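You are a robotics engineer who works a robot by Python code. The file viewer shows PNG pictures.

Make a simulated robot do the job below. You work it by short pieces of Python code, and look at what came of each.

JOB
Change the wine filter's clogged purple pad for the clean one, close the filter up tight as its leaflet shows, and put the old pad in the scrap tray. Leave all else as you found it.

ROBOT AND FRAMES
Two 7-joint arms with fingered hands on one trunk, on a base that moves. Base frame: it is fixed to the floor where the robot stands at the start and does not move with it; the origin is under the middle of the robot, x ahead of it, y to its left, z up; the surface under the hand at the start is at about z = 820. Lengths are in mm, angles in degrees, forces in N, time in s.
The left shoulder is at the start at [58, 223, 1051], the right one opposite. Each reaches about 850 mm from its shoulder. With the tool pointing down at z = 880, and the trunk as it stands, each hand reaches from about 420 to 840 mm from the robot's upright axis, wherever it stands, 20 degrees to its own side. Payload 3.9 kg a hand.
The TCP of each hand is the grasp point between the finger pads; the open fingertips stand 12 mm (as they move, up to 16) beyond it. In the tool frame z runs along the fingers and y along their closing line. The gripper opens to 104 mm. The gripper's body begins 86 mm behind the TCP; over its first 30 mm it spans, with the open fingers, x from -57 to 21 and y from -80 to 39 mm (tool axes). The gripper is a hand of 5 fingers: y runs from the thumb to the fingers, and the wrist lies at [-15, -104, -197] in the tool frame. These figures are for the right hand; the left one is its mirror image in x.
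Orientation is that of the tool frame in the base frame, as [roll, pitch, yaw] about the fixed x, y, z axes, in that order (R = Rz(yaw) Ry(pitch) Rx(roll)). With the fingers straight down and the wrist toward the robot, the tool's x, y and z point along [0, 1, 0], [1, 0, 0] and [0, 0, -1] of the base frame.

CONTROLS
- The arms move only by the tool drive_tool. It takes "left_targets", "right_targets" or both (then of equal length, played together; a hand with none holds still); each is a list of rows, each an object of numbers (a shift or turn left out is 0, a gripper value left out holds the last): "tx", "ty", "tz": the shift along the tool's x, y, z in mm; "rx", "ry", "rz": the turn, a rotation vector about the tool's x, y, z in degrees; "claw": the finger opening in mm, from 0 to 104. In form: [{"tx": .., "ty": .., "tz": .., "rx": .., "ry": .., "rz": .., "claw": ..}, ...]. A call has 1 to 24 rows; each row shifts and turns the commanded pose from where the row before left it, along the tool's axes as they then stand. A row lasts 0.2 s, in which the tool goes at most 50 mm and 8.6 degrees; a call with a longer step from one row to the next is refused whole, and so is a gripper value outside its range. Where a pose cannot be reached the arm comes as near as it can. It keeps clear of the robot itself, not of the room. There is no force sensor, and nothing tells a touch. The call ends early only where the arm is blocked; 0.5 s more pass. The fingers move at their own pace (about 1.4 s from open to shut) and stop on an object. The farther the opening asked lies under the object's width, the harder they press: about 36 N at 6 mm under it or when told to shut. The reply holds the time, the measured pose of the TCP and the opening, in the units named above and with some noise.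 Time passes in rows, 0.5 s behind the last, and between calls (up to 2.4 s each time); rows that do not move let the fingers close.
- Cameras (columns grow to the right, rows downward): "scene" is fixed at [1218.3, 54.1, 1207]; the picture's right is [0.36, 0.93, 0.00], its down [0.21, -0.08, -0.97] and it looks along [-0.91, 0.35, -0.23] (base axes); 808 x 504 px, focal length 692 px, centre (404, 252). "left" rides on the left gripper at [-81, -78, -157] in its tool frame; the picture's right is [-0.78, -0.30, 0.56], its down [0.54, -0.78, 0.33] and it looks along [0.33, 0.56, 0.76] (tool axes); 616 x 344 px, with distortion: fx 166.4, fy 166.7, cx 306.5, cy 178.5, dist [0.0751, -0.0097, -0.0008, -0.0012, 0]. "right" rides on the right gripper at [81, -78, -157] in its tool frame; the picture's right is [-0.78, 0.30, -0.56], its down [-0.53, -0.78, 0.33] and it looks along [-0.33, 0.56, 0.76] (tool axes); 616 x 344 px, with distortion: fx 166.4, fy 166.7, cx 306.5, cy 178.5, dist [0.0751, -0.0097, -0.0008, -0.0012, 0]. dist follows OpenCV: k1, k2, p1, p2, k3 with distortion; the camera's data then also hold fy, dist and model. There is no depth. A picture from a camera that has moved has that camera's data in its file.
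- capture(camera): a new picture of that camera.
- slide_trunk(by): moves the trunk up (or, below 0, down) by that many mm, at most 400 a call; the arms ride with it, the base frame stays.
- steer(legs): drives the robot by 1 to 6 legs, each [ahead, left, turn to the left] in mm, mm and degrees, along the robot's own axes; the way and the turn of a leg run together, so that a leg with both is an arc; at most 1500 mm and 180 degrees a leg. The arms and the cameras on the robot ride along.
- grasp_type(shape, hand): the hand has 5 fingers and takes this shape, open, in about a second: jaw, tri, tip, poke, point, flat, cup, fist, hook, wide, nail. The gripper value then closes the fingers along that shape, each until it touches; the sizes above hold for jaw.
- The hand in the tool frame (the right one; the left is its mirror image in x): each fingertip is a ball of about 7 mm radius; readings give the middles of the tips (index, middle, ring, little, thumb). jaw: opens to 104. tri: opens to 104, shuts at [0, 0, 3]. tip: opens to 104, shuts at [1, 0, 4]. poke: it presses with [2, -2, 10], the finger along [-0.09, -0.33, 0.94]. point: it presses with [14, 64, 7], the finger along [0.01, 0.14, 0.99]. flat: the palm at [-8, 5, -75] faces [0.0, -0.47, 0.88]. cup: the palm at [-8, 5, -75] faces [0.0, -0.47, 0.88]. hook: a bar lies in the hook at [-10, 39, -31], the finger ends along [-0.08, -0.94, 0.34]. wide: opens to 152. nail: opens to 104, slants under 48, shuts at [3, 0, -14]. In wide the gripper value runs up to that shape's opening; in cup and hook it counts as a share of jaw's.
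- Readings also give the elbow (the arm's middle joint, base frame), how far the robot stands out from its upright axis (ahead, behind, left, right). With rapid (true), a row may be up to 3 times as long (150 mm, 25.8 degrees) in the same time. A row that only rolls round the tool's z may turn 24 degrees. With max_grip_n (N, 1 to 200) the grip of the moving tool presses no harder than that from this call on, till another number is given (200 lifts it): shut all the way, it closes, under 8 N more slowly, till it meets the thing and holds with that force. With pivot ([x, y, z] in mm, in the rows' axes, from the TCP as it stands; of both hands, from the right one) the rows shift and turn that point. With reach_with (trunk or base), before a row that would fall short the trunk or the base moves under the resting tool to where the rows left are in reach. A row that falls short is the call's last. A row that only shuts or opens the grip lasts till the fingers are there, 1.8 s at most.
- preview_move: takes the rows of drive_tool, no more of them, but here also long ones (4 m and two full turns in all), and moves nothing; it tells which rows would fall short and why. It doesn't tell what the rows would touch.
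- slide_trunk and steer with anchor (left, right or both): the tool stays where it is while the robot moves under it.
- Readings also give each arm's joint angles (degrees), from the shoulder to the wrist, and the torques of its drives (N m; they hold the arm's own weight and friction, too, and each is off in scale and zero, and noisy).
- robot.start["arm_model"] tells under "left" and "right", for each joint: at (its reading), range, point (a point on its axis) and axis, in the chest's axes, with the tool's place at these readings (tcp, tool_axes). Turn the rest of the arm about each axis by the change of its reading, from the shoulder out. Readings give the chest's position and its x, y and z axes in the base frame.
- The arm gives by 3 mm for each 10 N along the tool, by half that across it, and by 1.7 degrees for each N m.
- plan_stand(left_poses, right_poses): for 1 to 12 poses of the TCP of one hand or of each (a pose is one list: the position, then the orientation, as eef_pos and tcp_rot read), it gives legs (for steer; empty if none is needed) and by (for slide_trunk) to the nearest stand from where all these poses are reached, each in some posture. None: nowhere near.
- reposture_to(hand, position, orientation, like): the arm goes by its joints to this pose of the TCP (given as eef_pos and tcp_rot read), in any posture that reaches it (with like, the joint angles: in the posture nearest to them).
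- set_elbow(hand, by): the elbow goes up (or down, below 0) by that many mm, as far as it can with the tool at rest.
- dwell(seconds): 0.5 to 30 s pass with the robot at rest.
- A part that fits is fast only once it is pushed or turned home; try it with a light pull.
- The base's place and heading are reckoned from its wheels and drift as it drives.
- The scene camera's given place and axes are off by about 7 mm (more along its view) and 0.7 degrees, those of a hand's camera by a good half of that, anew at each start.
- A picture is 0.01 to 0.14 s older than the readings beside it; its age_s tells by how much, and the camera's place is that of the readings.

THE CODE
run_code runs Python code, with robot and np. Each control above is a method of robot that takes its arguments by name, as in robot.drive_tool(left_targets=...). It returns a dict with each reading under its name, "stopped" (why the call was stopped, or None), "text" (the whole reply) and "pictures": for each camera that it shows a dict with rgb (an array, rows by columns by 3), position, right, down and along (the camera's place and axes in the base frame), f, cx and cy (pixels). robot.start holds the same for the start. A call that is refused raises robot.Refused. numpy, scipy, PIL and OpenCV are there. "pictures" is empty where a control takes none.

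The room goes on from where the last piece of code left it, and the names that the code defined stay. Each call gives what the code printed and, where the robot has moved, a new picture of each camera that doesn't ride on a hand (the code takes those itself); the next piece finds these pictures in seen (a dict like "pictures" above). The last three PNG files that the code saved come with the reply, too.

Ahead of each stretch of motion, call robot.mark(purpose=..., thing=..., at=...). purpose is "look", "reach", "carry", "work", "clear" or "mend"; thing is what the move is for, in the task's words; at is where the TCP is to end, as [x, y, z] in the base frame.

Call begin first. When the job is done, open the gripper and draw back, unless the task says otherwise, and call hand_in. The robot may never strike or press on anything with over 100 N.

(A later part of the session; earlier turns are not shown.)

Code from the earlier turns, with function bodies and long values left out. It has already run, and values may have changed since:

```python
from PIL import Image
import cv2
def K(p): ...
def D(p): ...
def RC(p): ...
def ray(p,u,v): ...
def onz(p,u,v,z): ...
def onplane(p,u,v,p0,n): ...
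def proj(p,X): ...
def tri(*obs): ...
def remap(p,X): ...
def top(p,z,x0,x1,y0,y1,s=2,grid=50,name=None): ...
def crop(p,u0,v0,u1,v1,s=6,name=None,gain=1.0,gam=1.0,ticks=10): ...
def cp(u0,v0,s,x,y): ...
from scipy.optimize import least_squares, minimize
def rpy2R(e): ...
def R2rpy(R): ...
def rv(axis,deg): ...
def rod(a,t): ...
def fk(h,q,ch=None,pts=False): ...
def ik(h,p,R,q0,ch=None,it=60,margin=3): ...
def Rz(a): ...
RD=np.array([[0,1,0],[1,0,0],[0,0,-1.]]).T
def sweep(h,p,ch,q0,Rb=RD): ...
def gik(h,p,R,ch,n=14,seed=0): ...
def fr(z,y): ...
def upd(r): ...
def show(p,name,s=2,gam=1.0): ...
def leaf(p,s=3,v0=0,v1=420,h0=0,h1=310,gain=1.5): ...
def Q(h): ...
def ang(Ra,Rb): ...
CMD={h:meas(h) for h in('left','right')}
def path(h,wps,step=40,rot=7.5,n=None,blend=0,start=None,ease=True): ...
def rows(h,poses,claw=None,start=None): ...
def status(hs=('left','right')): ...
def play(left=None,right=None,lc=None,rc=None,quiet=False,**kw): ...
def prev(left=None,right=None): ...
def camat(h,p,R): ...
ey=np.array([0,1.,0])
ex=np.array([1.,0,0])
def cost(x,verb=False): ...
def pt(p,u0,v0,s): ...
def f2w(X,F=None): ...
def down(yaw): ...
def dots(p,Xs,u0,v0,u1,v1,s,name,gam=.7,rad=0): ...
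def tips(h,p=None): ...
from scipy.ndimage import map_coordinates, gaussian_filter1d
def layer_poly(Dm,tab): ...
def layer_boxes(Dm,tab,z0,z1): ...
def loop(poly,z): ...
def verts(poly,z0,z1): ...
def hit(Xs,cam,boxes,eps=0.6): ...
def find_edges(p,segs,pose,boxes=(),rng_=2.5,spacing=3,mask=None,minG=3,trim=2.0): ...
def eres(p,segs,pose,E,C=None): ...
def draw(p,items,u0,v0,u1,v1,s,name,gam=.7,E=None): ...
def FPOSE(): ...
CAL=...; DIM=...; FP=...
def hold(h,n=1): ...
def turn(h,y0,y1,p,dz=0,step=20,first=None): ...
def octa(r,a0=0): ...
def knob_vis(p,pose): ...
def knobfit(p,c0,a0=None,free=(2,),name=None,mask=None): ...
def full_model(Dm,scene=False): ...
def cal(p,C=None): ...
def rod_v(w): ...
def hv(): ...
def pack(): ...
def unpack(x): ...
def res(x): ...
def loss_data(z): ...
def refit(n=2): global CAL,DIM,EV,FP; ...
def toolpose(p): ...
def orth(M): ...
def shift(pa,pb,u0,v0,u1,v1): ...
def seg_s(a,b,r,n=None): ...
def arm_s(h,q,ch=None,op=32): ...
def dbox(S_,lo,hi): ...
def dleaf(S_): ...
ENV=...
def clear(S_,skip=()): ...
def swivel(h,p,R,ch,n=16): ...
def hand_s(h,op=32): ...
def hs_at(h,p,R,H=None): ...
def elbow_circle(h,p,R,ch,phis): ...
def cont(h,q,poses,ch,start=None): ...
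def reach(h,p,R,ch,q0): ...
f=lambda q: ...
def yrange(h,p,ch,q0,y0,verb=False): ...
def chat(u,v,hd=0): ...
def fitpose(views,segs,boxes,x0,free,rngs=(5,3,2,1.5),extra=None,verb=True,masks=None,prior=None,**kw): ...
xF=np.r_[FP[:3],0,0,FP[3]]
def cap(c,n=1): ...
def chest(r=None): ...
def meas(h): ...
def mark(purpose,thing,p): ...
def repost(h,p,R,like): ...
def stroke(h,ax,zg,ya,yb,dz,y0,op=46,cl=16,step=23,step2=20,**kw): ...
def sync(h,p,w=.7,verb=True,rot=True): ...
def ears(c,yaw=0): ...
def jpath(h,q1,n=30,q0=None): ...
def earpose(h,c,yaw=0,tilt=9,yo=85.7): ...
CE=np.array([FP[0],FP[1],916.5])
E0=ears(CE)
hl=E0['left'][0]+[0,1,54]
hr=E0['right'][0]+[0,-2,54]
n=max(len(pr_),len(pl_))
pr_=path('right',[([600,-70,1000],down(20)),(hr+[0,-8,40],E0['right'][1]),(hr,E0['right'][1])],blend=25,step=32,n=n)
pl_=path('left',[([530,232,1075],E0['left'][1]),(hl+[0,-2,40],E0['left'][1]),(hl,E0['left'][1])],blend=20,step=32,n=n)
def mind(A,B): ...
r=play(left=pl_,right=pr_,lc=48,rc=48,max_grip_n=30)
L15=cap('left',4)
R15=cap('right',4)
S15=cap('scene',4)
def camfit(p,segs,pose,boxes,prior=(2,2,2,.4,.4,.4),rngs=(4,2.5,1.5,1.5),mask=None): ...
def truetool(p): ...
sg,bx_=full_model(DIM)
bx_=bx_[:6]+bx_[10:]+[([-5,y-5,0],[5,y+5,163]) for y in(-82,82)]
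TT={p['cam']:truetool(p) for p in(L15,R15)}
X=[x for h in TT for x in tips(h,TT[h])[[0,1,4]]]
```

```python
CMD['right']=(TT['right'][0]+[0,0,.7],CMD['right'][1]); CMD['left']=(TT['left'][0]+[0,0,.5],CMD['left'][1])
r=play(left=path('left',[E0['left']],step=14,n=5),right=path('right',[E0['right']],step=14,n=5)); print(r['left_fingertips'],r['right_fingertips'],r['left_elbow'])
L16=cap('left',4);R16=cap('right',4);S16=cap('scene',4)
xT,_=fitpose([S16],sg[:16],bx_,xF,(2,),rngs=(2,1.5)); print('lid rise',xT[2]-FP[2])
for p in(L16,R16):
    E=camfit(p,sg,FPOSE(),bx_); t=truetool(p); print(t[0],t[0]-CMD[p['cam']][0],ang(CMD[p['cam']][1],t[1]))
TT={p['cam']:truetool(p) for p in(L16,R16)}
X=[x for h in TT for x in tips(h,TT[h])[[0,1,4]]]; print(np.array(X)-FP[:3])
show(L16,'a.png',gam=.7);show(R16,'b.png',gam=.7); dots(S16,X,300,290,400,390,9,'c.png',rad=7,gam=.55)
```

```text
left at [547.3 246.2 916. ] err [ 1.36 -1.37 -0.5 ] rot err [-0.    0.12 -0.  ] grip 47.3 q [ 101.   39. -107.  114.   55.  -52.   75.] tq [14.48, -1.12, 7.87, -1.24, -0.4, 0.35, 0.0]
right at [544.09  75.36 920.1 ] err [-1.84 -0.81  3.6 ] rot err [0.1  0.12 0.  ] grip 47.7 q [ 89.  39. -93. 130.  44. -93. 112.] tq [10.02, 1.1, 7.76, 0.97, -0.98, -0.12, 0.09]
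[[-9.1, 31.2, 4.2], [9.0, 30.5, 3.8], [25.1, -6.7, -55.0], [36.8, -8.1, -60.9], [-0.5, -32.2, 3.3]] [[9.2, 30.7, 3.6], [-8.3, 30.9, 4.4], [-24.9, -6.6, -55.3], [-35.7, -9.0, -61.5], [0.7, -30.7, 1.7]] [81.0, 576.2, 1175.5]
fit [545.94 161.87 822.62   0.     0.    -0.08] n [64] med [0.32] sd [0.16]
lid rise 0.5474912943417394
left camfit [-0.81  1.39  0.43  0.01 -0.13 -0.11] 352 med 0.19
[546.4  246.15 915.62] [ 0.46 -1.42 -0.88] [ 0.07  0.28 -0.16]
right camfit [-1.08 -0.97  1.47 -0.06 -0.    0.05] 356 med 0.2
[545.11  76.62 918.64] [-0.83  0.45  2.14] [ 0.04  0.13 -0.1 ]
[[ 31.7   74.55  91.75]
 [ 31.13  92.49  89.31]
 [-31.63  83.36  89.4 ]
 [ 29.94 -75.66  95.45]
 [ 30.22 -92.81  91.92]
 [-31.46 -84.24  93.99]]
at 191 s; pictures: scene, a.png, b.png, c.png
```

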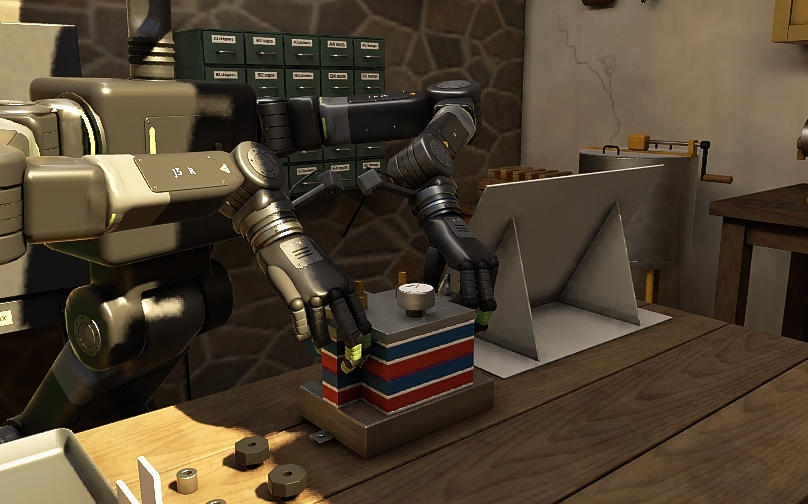

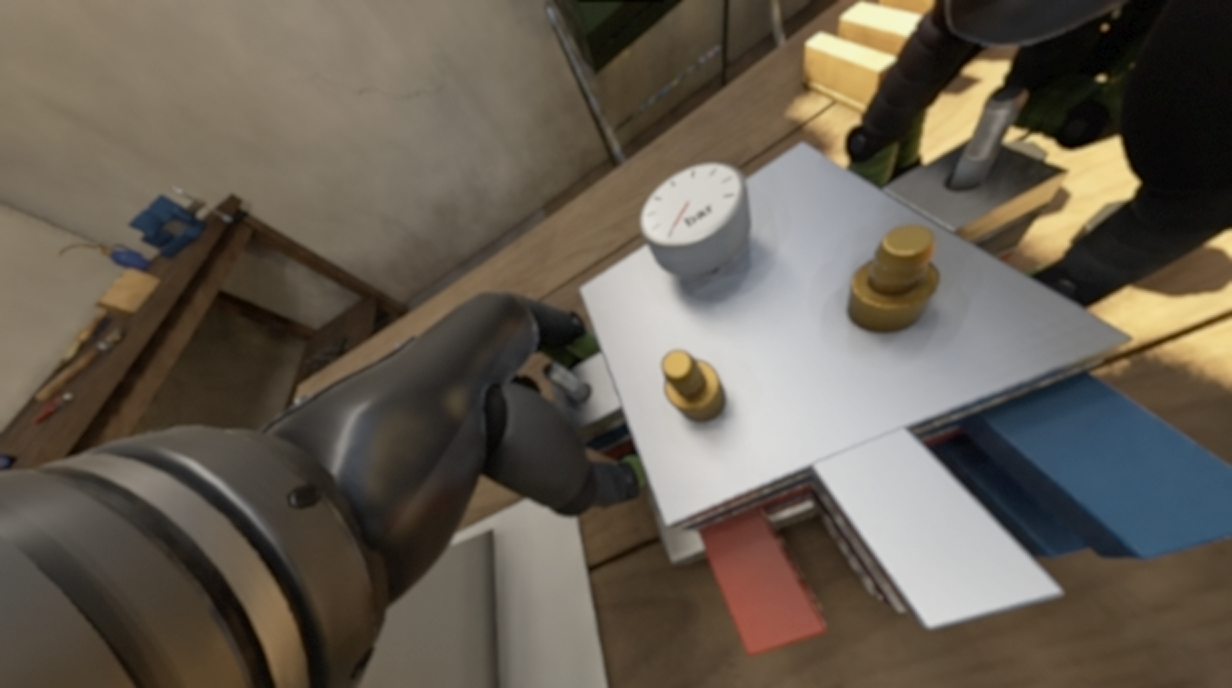

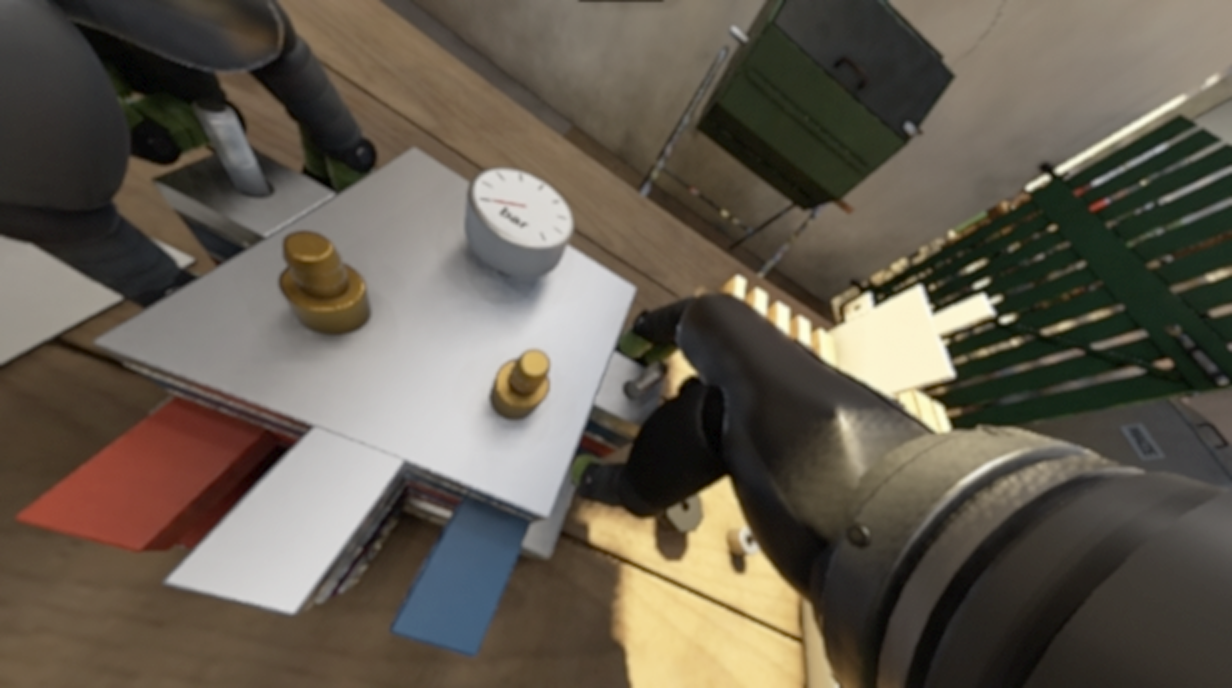

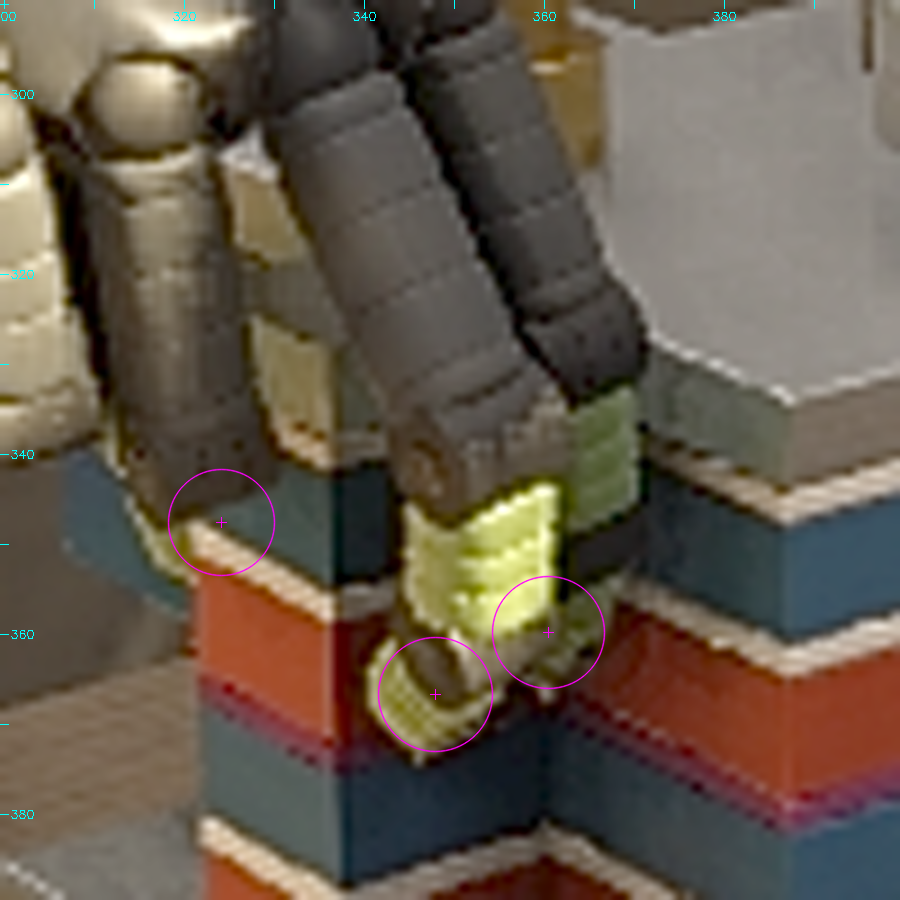

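```python
CMD['right']=(TT['right'][0]+[0,0,.4],CMD['right'][1]); CMD['left']=(TT['left'][0]+[0,0,.5],CMD['left'][1])
r=play(left=[E0['left']]*3,right=[E0['right']]*3,lc=[None,None,20],rc=[None,None,20],max_grip_n=30); print(r['left_fingertips'],r['right_fingertips'])
L17=cap('left',4);R17=cap('right',4);S17=cap('scene',4)
for p in(L17,R17):
    E=camfit(p,sg,(FP[:3]+[0,0,.55],FPOSE()[1]),bx_); t=truetool(p); print(t[0],t[0]-CMD[p['cam']][0],ang(CMD[p['cam']][1],t[1]))
TT={p['cam']:truetool(p) for p in(L17,R17)}
X=[x for h in TT for x in tips(h,TT[h])[[0,1,4]]]; print(np.array(X)-FP[:3])
dots(S17,X,300,290,400,390,9,'a.png',rad=7,gam=.55); dots(S17,X,420,270,510,380,9,'b.png',rad=7,gam=.55)
```

```text
left at [546.75 248.69 916.6 ] err [0.82 1.12 0.1 ] rot err [0.29 0.02 0.31] grip 20.5 q [ 101.   40. -107.  114.   55.  -52.   75.] tq [14.62, -4.46, 9.09, 0.91, 0.03, 0.98, 0.13]
right at [544.2   71.54 917.  ] err [-1.74 -4.63  0.5 ] rot err [-0.09  0.02 -0.31] grip 23.3 q [ 89.  39. -94. 130.  43. -93. 112.] tq [10.7, -1.75, 8.92, 0.16, -1.4, 0.66, 0.1]
[[-8.7, 18.1, 3.5], [10.6, 16.0, 3.4], [24.8, -8.2, -59.8], [37.0, -6.9, -65.6], [0.5, -19.9, 2.7]] [[7.5, 20.0, 3.8], [-9.3, 18.4, 3.2], [-25.1, -6.5, -61.0], [-38.1, -5.7, -67.3], [0.0, -19.3, 2.5]]
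left camfit [-2.15 -1.29  0.86  0.7  -0.47 -0.14] 360 med 0.2
[545.13 249.93 914.49] [-0.8   2.36 -2.01] [0.16 0.92 0.32]
right camfit [-1.92 -3.3   0.78  0.75  0.28  0.45] 354 med 0.19
[544.38  73.42 915.51] [-1.55 -2.75 -0.99] [-0.35  0.93 -0.2 ]
[[ 17.39  79.02  90.64]
 [ 15.23  98.1   87.73]
 [-20.65  88.03  89.3 ]
 [ 18.52 -80.53  91.18]
 [ 16.9  -97.22  89.22]
 [-20.8  -88.01  90.6 ]]
at 193 s; pictures: scene, a.png, b.png
```

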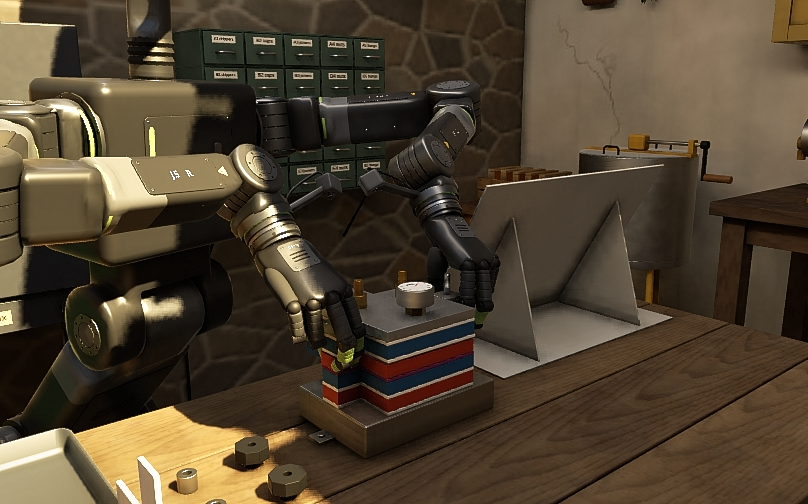

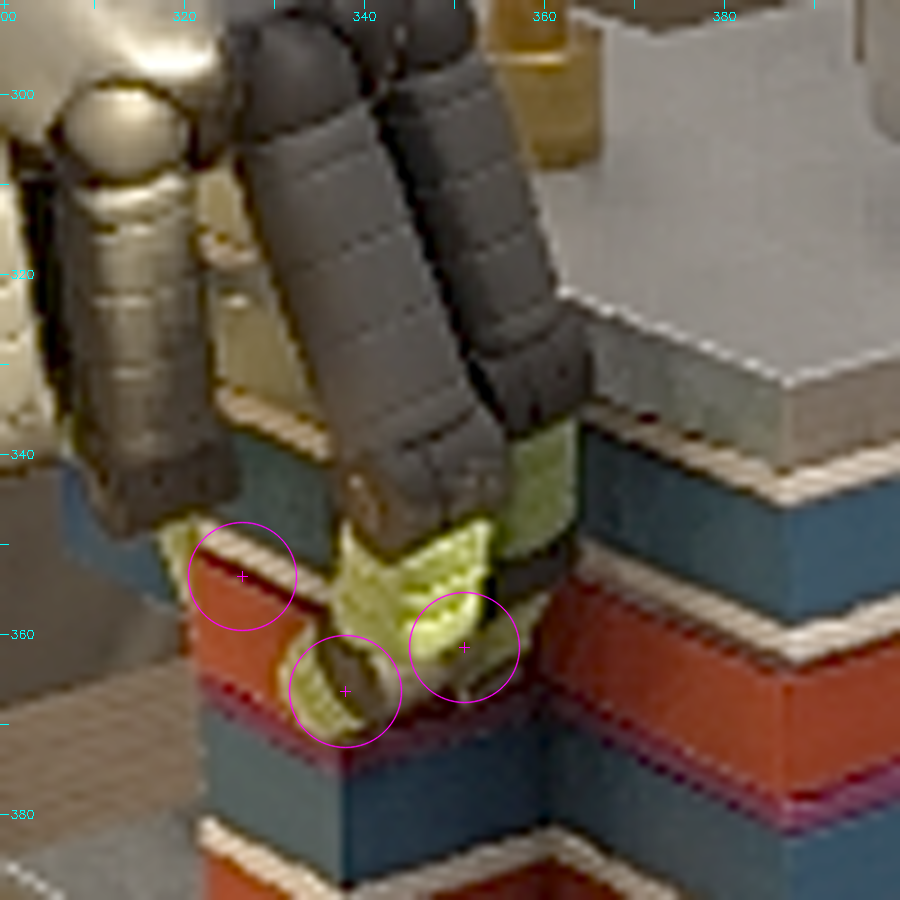

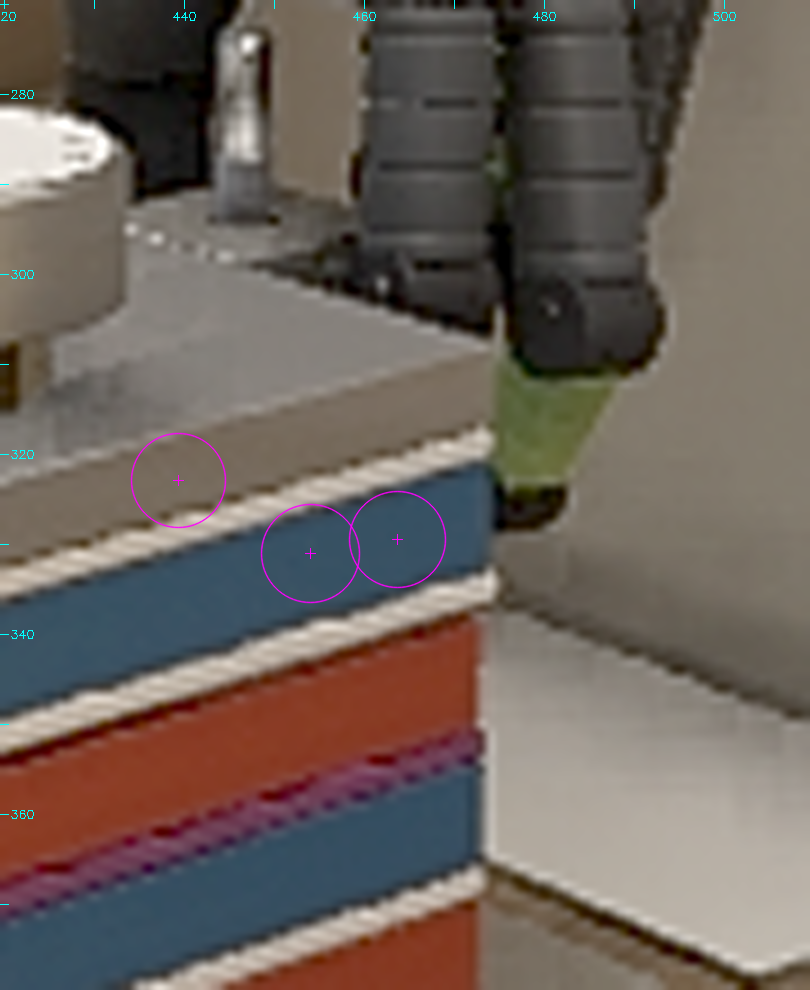

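```python
DIM.update(a=65.8,e=98.0,w=16.0,t=105.8,tw=13.8,pw=29.3)
LID=loop(layer_poly(DIM,'c'),0)
BLT=loop(layer_poly(DIM,'r'),-15.9)[7:10]; RDT=loop(layer_poly(DIM,'l'),-35.5)[5:8]
print(np.round(BLT,1).tolist(),np.round(RDT,1).tolist())
RDT=[((-70,65.8,-35.5),(-105.8,65.8,-35.5))]+RDT[1:]; BLT=BLT[:2]+[((-105.8,-65.8,-15.9),(-70,-65.8,-15.9))]
BB=layer_boxes(DIM,'c',-16,0)+layer_boxes(DIM,'c',-52,0)[:2]+layer_boxes(DIM,'r',-32,-16)[2:]+layer_boxes(DIM,'l',-52,-36)[2:]+[([12,-23,0],[57,23,34]),([-41,-44,0],[-21,-24,36]),([-41,24,0],[-21,44,36])]
xL0=np.r_[FP[:2],FP[2]+133.25,0,0,FP[3]]
def PS(x): return (np.array(x[:3]),rpy2R(x[3:]))
def layers(Lp,Rp,x,verb=True):
    for p in(Lp,Rp): camfit(p,LID,PS(x),BB,prior=(9,9,9,2,2,2))
    o={}
    for n,sg_ in(('blue',BLT),('red',RDT)):
        y,E=fitpose([Lp,Rp],sg_,BB,x,(0,1,2),rngs=(5,3,2),verb=False,spacing=2); o[n]=PS(x)[1].T@(y-x)[:3]; print(n,o[n],[len(e[0]) for e in E])
    return o
b16=layers(L16,R16,xL0); b17=layers(L17,R17,xL0+[0,0,1.1,0,-.9,0]); print({k:b17[k]-b16[k] for k in b16})
# scene: the layers' vertical edges and far faces
def side_profile(p,X0,dirv,zs):
    out=[]
    for z in zs:
        uv=proj(cal(p),f2w([X0[0],X0[1],z])); us=uv[0]+np.arange(-6,6,.1)
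        pr=np.stack([map_coordinates(p['rgb'][...,c_].astype(float),[np.full(len(us),uv[1]+dv),us],order=3) for c_ in range(3) for dv in(-1,0,1)],1)
        G=np.linalg.norm(gaussian_filter1d(pr,5,axis=0,order=1),axis=1); out.append(round(us[G.argmax()]-uv[0],2))
    return out
zs=[50,70,90,110,128]
for p in(S16,S17): print('FL',side_profile(p,(65.8,65.8),0,zs),'FR',side_profile(p,(65.8,-65.8),0,zs),'earNR',side_profile(p,(-16,-98),0,zs))
A=np.hstack([crop(p,370,295,490,420,6,gam=.6) for p in(S16,S17)]); Image.fromarray(A).save('a.png')
A=np.vstack([crop(p,250,130,380,280,5,gam=.5) for p in(R17,L17)]); Image.fromarray(np.hstack([A[:750],A[750:]])).save('b.png')
```

```text
[[[-65.8, -36.5, -15.9], [-105.8, -36.5, -15.9]], [[-105.8, -36.5, -15.9], [-105.8, -65.8, -15.9]], [[-105.8, -65.8, -15.9], [-16.0, -65.8, -15.9]]] [[[-16.0, 65.8, -35.5], [-105.8, 65.8, -35.5]], [[-105.8, 65.8, -35.5], [-105.8, 36.5, -35.5]], [[-105.8, 36.5, -35.5], [-65.8, 36.5, -35.5]]]
left camfit [-1.19  0.71 -0.34  0.14 -0.1  -0.21] 265 med 0.2
right camfit [-0.68 -1.81  0.59  0.11 -0.05  0.19] 267 med 0.11
blue [-161.96   -0.19   -0.55] [0, 0]
red [-0.98  0.66 -4.72] [60, 90]
left camfit [-1.97 -0.34 -0.29  0.15 -0.15 -0.09] 280 med 0.19
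right camfit [-2.28 -1.95 -0.35  0.14 -0.07  0.27] 286 med 0.1
blue [-0.42 -0.18 -0.05] [69, 60]
red [-1113.1      0.36     0.87] [0, 0]
{'blue': array([161.55,   0.01,   0.49]), 'red': array([-1112.12,    -0.31,     5.59])}
FL [np.float64(-0.3), np.float64(0.1), np.float64(0.0), np.float64(-0.2), np.float64(3.3)] FR [np.float64(-0.9), np.float64(0.2), np.float64(-0.7), np.float64(-0.3), np.float64(-0.1)] earNR [np.float64(0.0), np.float64(-0.3), np.float64(0.0), np.float64(0.5), np.float64(-4.7)]
FL [np.float64(-0.2), np.float64(0.1), np.float64(-0.9), np.float64(0.3), np.float64(0.4)] FR [np.float64(-0.9), np.float64(-0.7), np.float64(-4.5), np.float64(0.7), np.float64(-5.1)] earNR [np.float64(0.1), np.float64(0.5), np.float64(-1.8), np.float64(-4.4), np.float64(2.9)]
at 193 s; pictures: a.png, b.png
```

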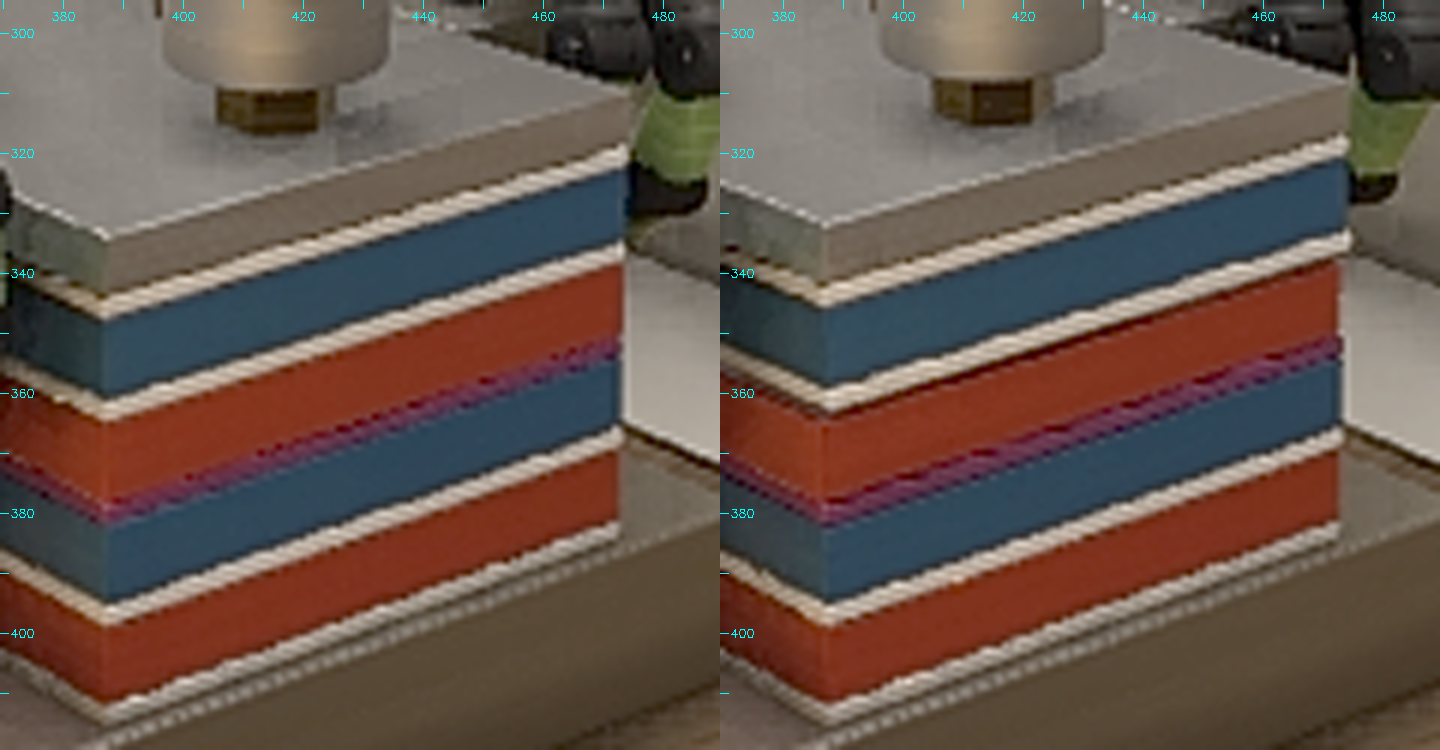

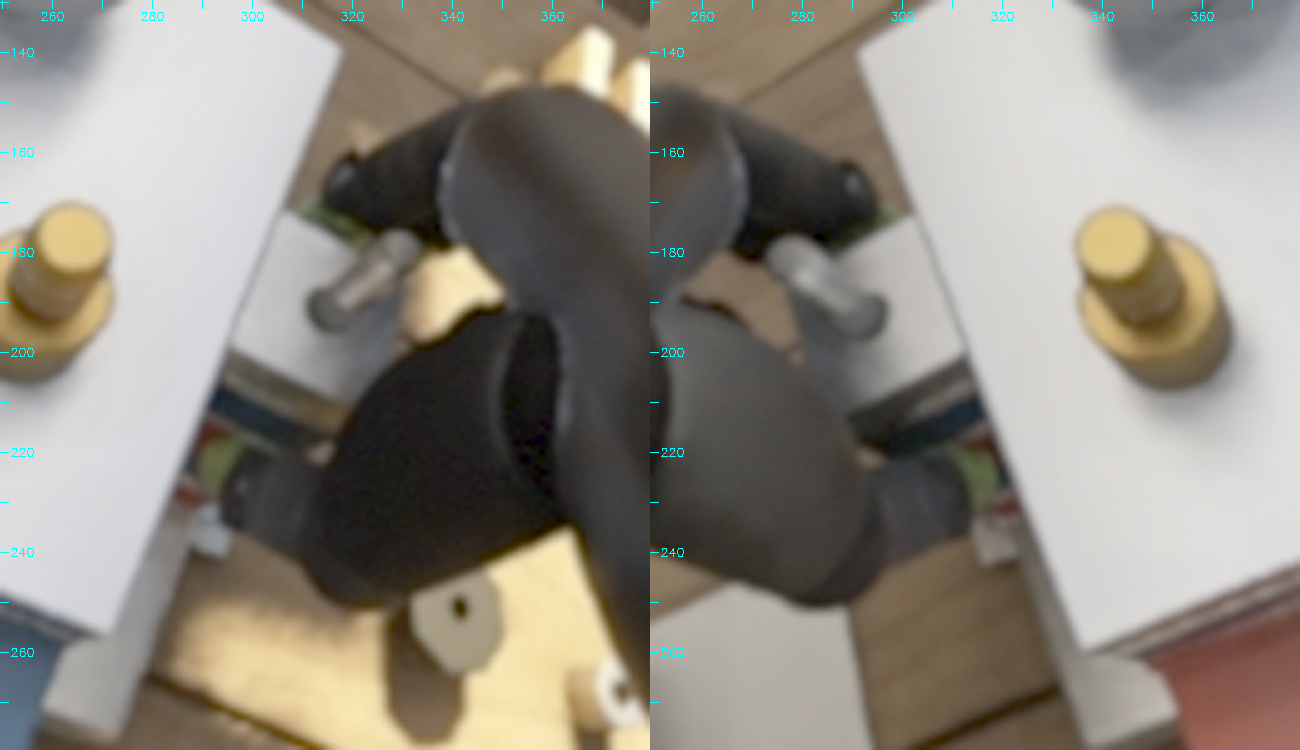

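```python
def rect(p,x,z,x0,x1,y0,y1,s=6,gam=.6):
    o,R=PS(x); xs=np.arange(x1,x0,-1/s); ys=np.arange(y1,y0,-1/s)
    X=np.stack(list(np.meshgrid(xs,ys,indexing='ij'))+[np.full((len(xs),len(ys)),z)],-1)@R.T+o
    im=(255*(remap(cal(p),X)/255.)**gam).astype(np.uint8).copy()
    for xx in range(int(np.ceil(x0/5))*5,int(x1),5):
        r=int((x1-xx)*s); cv2.line(im,(0,r),(8,r),(0,255,255),1)
        if xx%10==0: cv2.putText(im,str(xx),(10,r+4),0,0.35,(0,255,255),1)
    for yy in range(int(np.ceil(y0/10))*10,int(y1),10): c_=int((y1-yy)*s); cv2.line(im,(c_,0),(c_,8),(0,255,255),1); cv2.putText(im,str(yy),(c_-8,20),0,0.35,(0,255,255),1)
    return im
x17=xL0+[0,0,1.1,0,-.9,0]
ims=[np.hstack([rect(Rp,x,-35.5,-118,-60,20,80),rect(Lp,x,-15.9,-118,-60,-80,-20),rect(Rp,x,-31.8,-118,-60,-35,25),rect(Lp,x,-31.8,-118,-60,-25,35)]) for Lp,Rp,x in((L16,R16,xL0),(L17,R17,x17))]
Image.fromarray(np.vstack(ims)).save('a.png')
def layers(Lp,Rp,x,reg=True):
    if reg:
        for p in(Lp,Rp): camfit(p,LID,PS(x),BB,prior=(9,9,9,2,2,2))
    o={}
    for n,sg_ in(('blue',BLT),('red',RDT)):
        y,E=fitpose([Lp,Rp],sg_,BB,x,(0,1),rngs=(7,4,2),verb=False,spacing=2,prior=[5]*6); o[n]=PS(x)[1].T@(y-x)[:3]; print(n,o[n],[len(e[0]) for e in E])
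    return o
b16=layers(L16,R16,xL0,False); b17=layers(L17,R17,x17,False); print({k:b17[k]-b16[k] for k in b16})
```

```text
blue [-0.58 -0.14  0.  ] [69, 58]
red [-0.38  0.14  0.  ] [51, 75]
blue [-0.39 -0.17  0.01] [69, 60]
red [ 0.25  0.43 -0.  ] [37, 43]
{'blue': array([ 0.19, -0.03,  0.01]), 'red': array([ 0.63,  0.29, -0.  ])}
at 193 s; pictures: a.png
```

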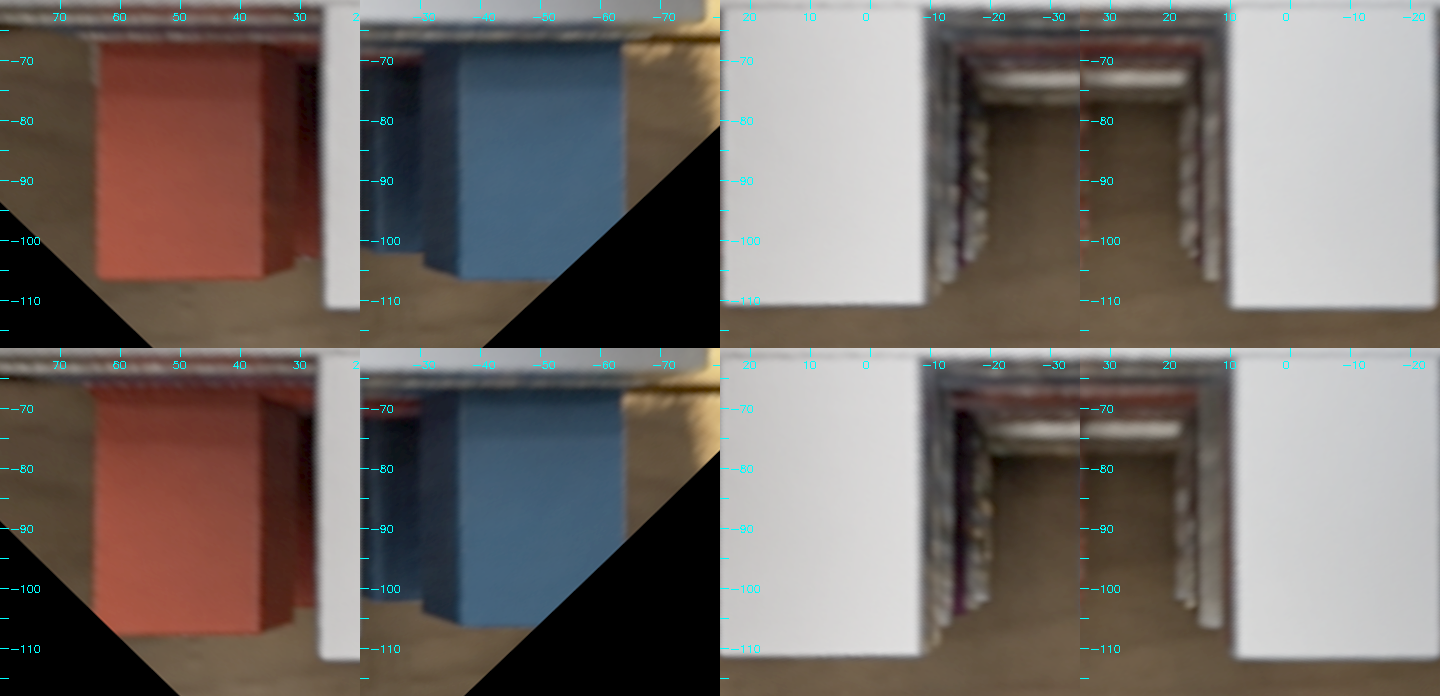

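```python
PITCH=5; YO=84.2
def earpose(h,c,yaw=0,tilt=9,yo=84.2):
    s=1 if h=='left' else -1; Rr=Rz(yaw+1e-9)
    return np.array(c,float)+Rr@[0,s*yo,0],Rr@rv(ey,-PITCH)@rv(ex,-s*tilt+1e-9)@RD
CE=np.array([FP[0],FP[1],915.9]); E0=ears(CE)
mark('mend','upper plates',CE)
r=play(left=[CMD['left'],E0['left']],right=[CMD['right'],E0['right']],lc=[38],rc=[38]); print(r['left_fingertips'],r['right_fingertips'])
def rt(z0,y0,y1): return [((-70,y0,z0),(-105.8,y0,z0)),((-105.8,y0,z0),(-105.8,y1,z0)),((-105.8,y1,z0),(-70,y1,z0))]
RDT=rt(-35.5,36.3,64); BLT=rt(-15.9,-36.3,-64)
BB=layer_boxes(DIM,'c',-16,0)+layer_boxes(DIM,'c',-52,0)[:2]+[([-105.8,-64,-32],[-65.8,-36.3,-16]),([-105.8,36.3,-52],[-65.8,64,-35.6])]+[([12,-23,0],[57,23,34]),([-41,-44,0],[-21,-24,36]),([-41,24,0],[-21,44,36])]
print(layers(L16,R16,xL0,False),layers(L17,R17,x17,False))
def look3(n=4): return cap('left',n),cap('right',n),cap('scene',n)
L18,R18,S18=look3()
lp=layer_poly(DIM,'c')
def lidscene(Sp,x0,free=(0,1,2,3,4,5),prior=(1.5,1.5,3,2,2,1)):
    m=np.zeros((504,808),np.uint8)
    for h in('left','right'):
        for s_ in hs_at(h,*CMD[h],hand_s(h,30)):
            pc=cal(Sp); uv=proj(pc,s_[:3]); d=(s_[:3]-pc['position'])@pc['along']
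            if h=='right' or s_[2]>x0[2]-5: cv2.circle(m,(int(uv[0]),int(uv[1])),int((s_[3]+2)*692/d),1,-1)
    return fitpose([Sp],LID+[v for i,v in enumerate(verts(lp,-11,0)) if i in(0,1)],BB,x0,free,rngs=(3,2,1.5),masks=[m],prior=np.array(prior)/.5,spacing=2)
x16,_=lidscene(S16,xL0); x18,_=lidscene(S18,xL0); print(x16-xL0,x18-x16)
b18=layers(L18,R18,xL0+(x18-x16)); TT={p['cam']:truetool(p) for p in(L18,R18)}
for h in TT: print(h,TT[h][0],TT[h][0]-CMD[h][0],ang(CMD[h][1],TT[h][1]))
A=np.hstack([crop(p,370,295,490,420,6,gam=.6) for p in(S17,S18)]); Image.fromarray(A).save('a.png')
```

```text
left at [546.19 246.04 916.7 ] err [ 0.25 -0.03  0.8 ] rot err [-0.03  0.06 -0.12] grip 37.8 q [ 101.   40. -108.  117.   49.  -51.   79.] tq [14.97, -1.47, 8.41, -1.08, -0.38, 0.18, 0.07]
right at [544.89  74.57 914.9 ] err [-1.05 -3.1  -1.  ] rot err [0.03 0.06 0.02] grip 39.4 q [ 89.  38. -96. 131.  40. -94. 114.] tq [10.37, 1.18, 8.05, 0.56, -0.84, -0.15, 0.02]
[[-8.6, 26.0, 3.8], [9.1, 25.7, 3.9], [25.7, -6.4, -54.9], [36.8, -7.9, -62.1], [0.4, -28.6, 2.7]] [[8.5, 26.1, 4.9], [-8.5, 26.5, 3.6], [-24.8, -6.5, -56.1], [-36.9, -8.6, -62.3], [-0.4, -26.9, 2.7]]
blue [-0.59 -0.24  0.  ] [107, 84]
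red [-0.37 -0.08  0.  ] [76, 113]
blue [-0.41 -0.27  0.01] [98, 87]
red [-0.68  0.27  0.01] [58, 84]
{'blue': array([-0.59, -0.24,  0.  ]), 'red': array([-0.37, -0.08,  0.  ])} {'blue': array([-0.41, -0.27,  0.01]), 'red': array([-0.68,  0.27,  0.01])}
fit [546.69 162.27 955.71   0.1    0.22  -0.  ] n [72] med [0.09] sd [1.63 1.45 0.7  0.13 0.15 0.3 ]
fit [546.25 162.08 955.78   0.16   0.26  -0.05] n [72] med [0.09] sd [1.2  1.1  0.52 0.14 0.15 0.36]
[0.75 0.4  0.38 0.1  0.22 0.08] [-0.44 -0.19  0.07  0.05  0.04 -0.05]
left camfit [-1.99  0.8   0.29  0.13 -0.14 -0.34] 266 med 0.2
right camfit [-2.04 -1.15  0.46  0.21 -0.01  0.06] 275 med 0.11
blue [-0.42 -0.3  -0.  ] [102, 88]
red [-0.77  0.31 -0.  ] [58, 86]
left [544.14 246.87 915.36] [-1.79  0.8  -0.54] [ 0.13  0.34 -0.29]
right [544.22  77.22 915.76] [-1.72 -0.45 -0.14] [-0.13  0.27 -0.12]
at 195 s; pictures: scene, a.png
```

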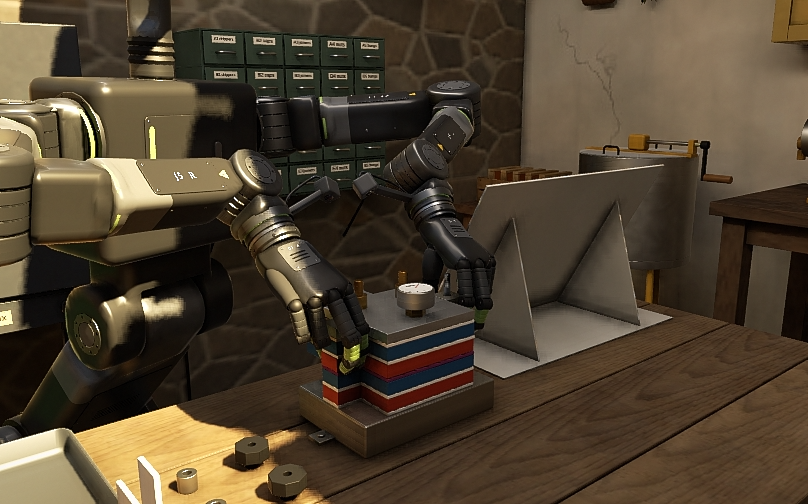

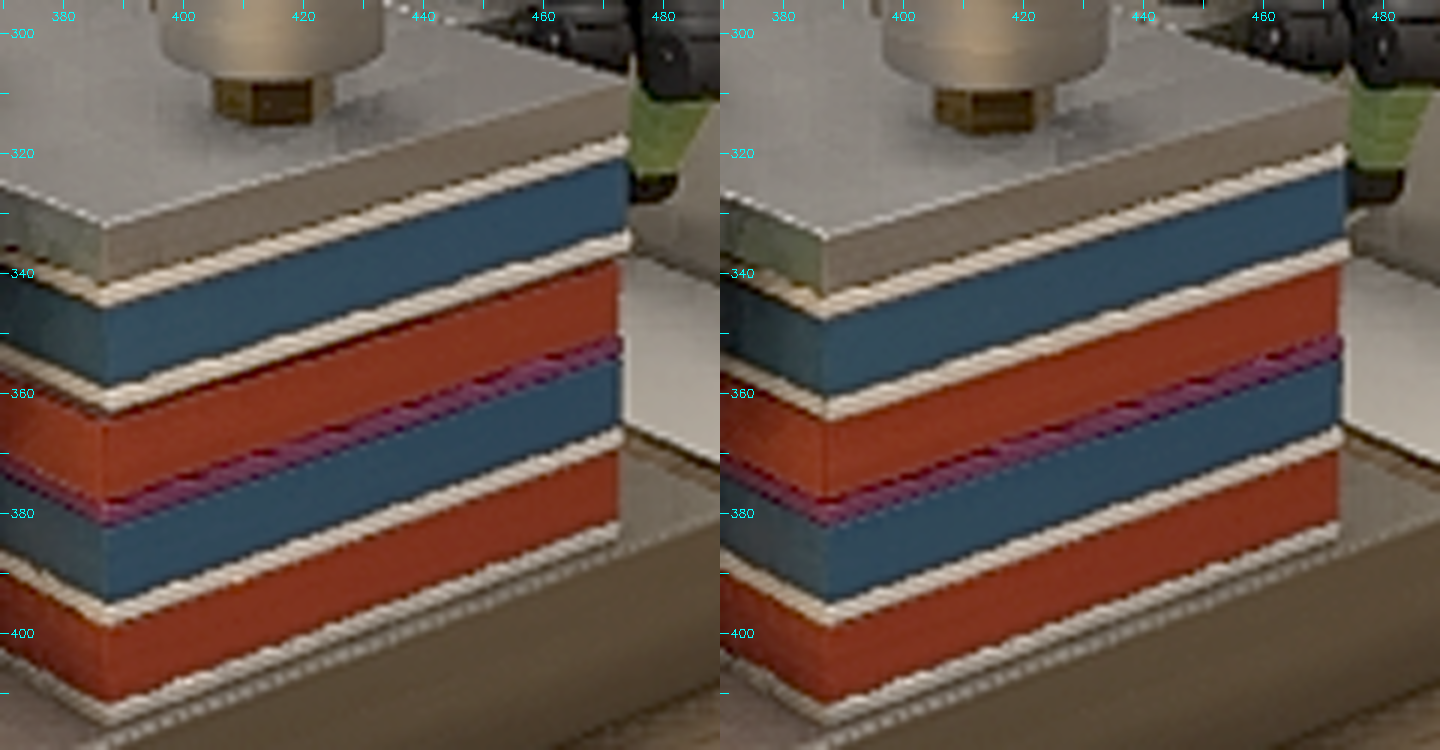

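```python
def prof(p,x,z,xs,ys,axis):
    o,R=PS(x); X=np.stack(list(np.meshgrid(xs,ys,indexing='ij'))+[np.full((len(xs),len(ys)),z)],-1)@R.T+o
    uv=proj(cal(p),X); ok=(uv[...,0]>1)&(uv[...,0]<614)&(uv[...,1]>1)&(uv[...,1]<342)
    im=np.stack([map_coordinates(p['rgb'][...,c_].astype(float),[np.nan_to_num(uv[...,1]),np.nan_to_num(uv[...,0])],order=3) for c_ in range(3)],-1)
    good=ok.all(axis)
    if good.sum()<3: return np.nan
    im=(im[:,good].mean(1) if axis==0 else im[good].mean(0)); t=xs if axis==0 else ys
    G=np.linalg.norm(gaussian_filter1d(im,4,axis=0,order=1),axis=1); return round(float(t[G.argmax()]),1)
def tabs(Lp,Rp,x):
    e_=np.arange(-111,-101,.1); A=np.arange
    o=dict(red_u=[prof(p,x,-35.5,e_,A(40,60,1.),0) for p in(Lp,Rp)],blue_u=[prof(p,x,-15.9,e_,A(-60,-40,1.),0) for p in(Lp,Rp)],
      red_v=[prof(p,x,-35.5,A(-100,-75,1.),A(60,68,.1),1) for p in(Lp,Rp)],blue_v=[prof(p,x,-15.9,A(-100,-75,1.),A(-68,-60,.1),1) for p in(Lp,Rp)]); print(o); return o
tabs(L16,R16,xL0);tabs(L17,R17,x17);tabs(L18,R18,xL0+(x18-x16))
r=play(left=[CMD['left']],right=[CMD['right']],lc=[16],rc=[16],max_grip_n=22); print(r['left_fingertips'],r['right_fingertips'])
L19,R19,S19=look3(); x19,_=lidscene(S19,xL0); print('lid',x19-x16); x19=xL0+(x19-x16)
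for p in(L19,R19): camfit(p,LID,PS(x19),BB,prior=(9,9,9,2,2,2))
tabs(L19,R19,x19); TT={p['cam']:truetool(p) for p in(L19,R19)}
print(np.array([x for h in TT for x in (tips(h,TT[h])[[0,1,4]]-x19[:3])@PS(x19)[1]])+[0,0,51.2])
A=np.hstack([crop(p,370,295,490,420,6,gam=.6) for p in(S18,S19)]); Image.fromarray(A).save('a.png')
Image.fromarray(np.vstack([np.hstack([rect(Rp,x,-35.5,-118,-60,20,80),rect(Lp,x,-15.9,-118,-60,-80,-20),rect(Rp,x,-31.8,-118,-60,-35,25),rect(Lp,x,-31.8,-118,-60,-25,35)]) for Lp,Rp,x in((L16,R16,xL0),(L19,R19,x19))])).save('b.png')
```

```text
{'red_u': [-106.2, -106.4], 'blue_u': [-106.6, -106.4], 'red_v': [63.9, 63.9], 'blue_v': [-64.3, -63.8]}
{'red_u': [-107.5, -107.5], 'blue_u': [-106.5, -106.3], 'red_v': [64.0, 64.3], 'blue_v': [-64.3, -64.0]}
{'red_u': [-107.1, -107.4], 'blue_u': [-106.7, -106.3], 'red_v': [64.3, 64.4], 'blue_v': [-64.3, -64.1]}
left at [546.54 244.24 915.4 ] err [ 0.61 -1.83 -0.5 ] rot err [ 0.16 -0.04 -0.1 ] grip 22.3 q [ 101.   40. -108.  117.   49.  -51.   79.] tq [15.3, 0.8, 8.33, -1.54, -0.76, 0.05, 0.04]
right at [545.39  72.93 916.1 ] err [-0.54 -4.74  0.2 ] rot err [ 0.03  0.06 -0.28] grip 23.6 q [ 89.  38. -96. 131.  40. -94. 114.] tq [10.82, -1.02, 9.84, 0.91, -1.87, 0.34, 0.06]
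[[-8.3, 19.3, 4.6], [8.9, 17.6, 4.4], [23.6, -6.6, -60.6], [36.8, -6.3, -67.0], [-0.3, -17.9, 2.0]] [[8.2, 17.6, 3.8], [-7.6, 17.9, 3.1], [-25.0, -6.7, -62.8], [-37.9, -6.0, -69.0], [4.1, -18.0, 1.3]]
fit [546.6  163.26 956.01   0.11   0.49   0.  ] n [72] med [0.11] sd [2.44 2.25 1.03 0.18 0.17 0.44]
lid [-0.09  1.    0.31  0.    0.27  0.  ]
left camfit [ 0.11 -1.21 -1.17  0.33  0.03 -0.06] 257 med 0.2
right camfit [-1.42 -0.43 -0.16  0.13  0.01  0.3 ] 279 med 0.11
{'red_u': [-106.2, -106.2], 'blue_u': [-106.4, -106.1], 'red_v': [63.1, 62.3], 'blue_v': [-64.3, -64.2]}
[[ 17.44  72.76   9.26]
 [ 15.91  89.8    6.74]
 [-19.76  80.99   7.48]
 [ 17.31 -79.75  10.43]
 [ 17.75 -95.47   8.69]
 [-18.32 -84.18   9.11]]
at 196 s; pictures: scene, a.png, b.png
```

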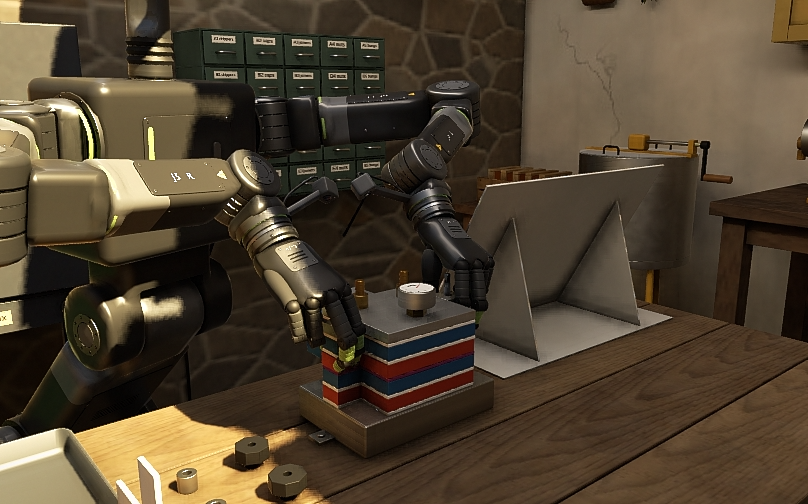

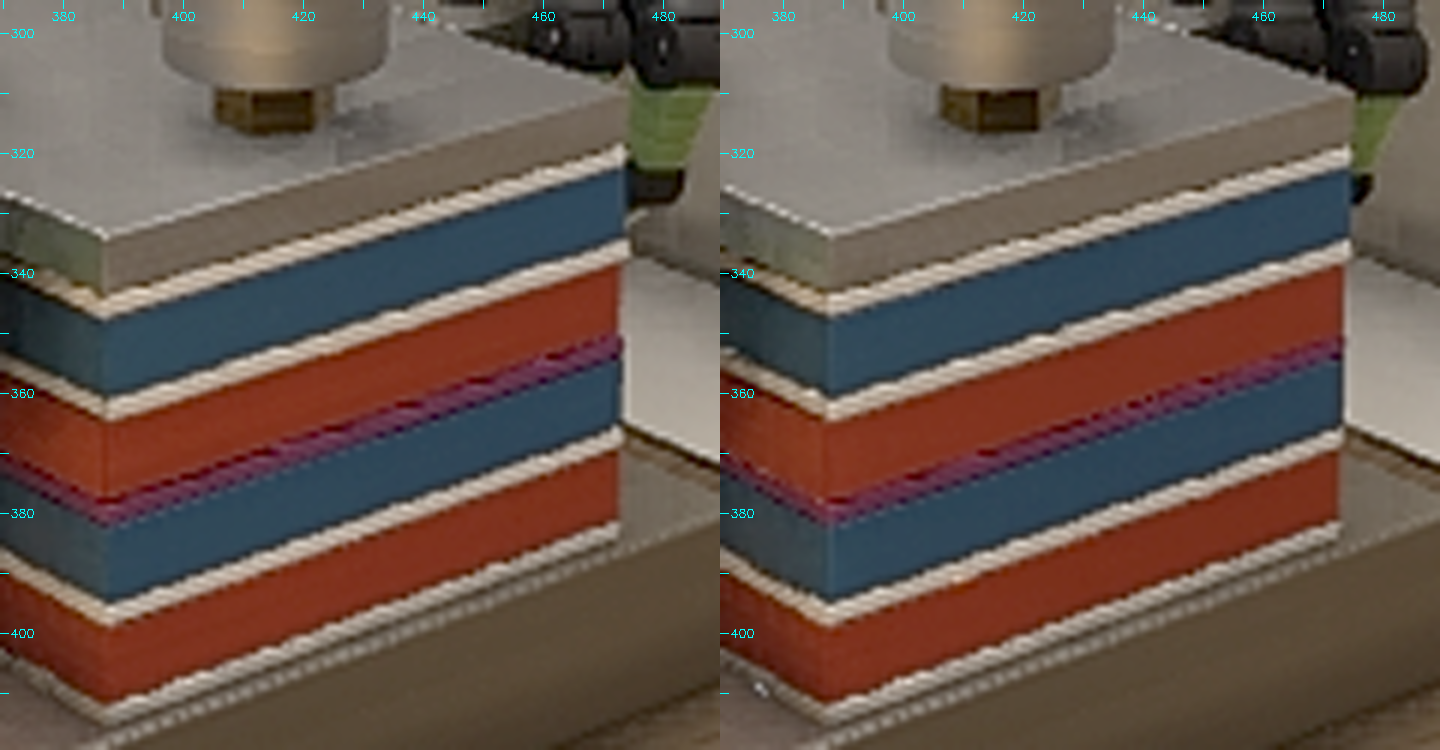

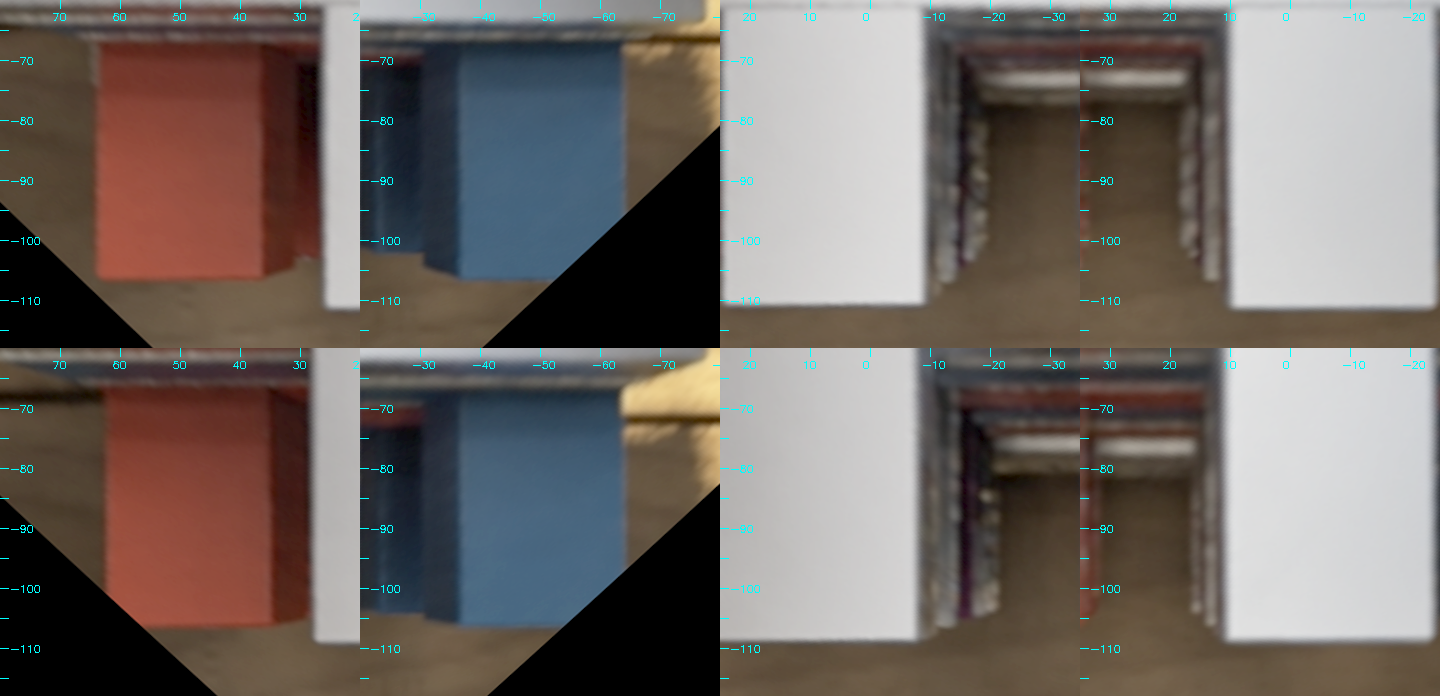

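```python
A=np.hstack([crop(p,295,285,375,385,9,gam=.5) for p in(S18,S19)]); Image.fromarray(A).save('a.png')
A=np.vstack([np.hstack([crop(p,270,140,370,260,6,gam=.45) for p in(R18,R19)]),np.hstack([crop(p,245,140,345,260,6,gam=.45) for p in(L18,L19)])]); Image.fromarray(A).save('b.png')
A=np.vstack([np.hstack([crop(p,410,10,600,160,4,gam=.45) for p in(L18,L19)]),np.hstack([crop(p,15,10,205,160,4,gam=.45) for p in(R18,R19)])]); Image.fromarray(A).save('c.png')
```

```text
at 196 s; pictures: a.png, b.png, c.png
```

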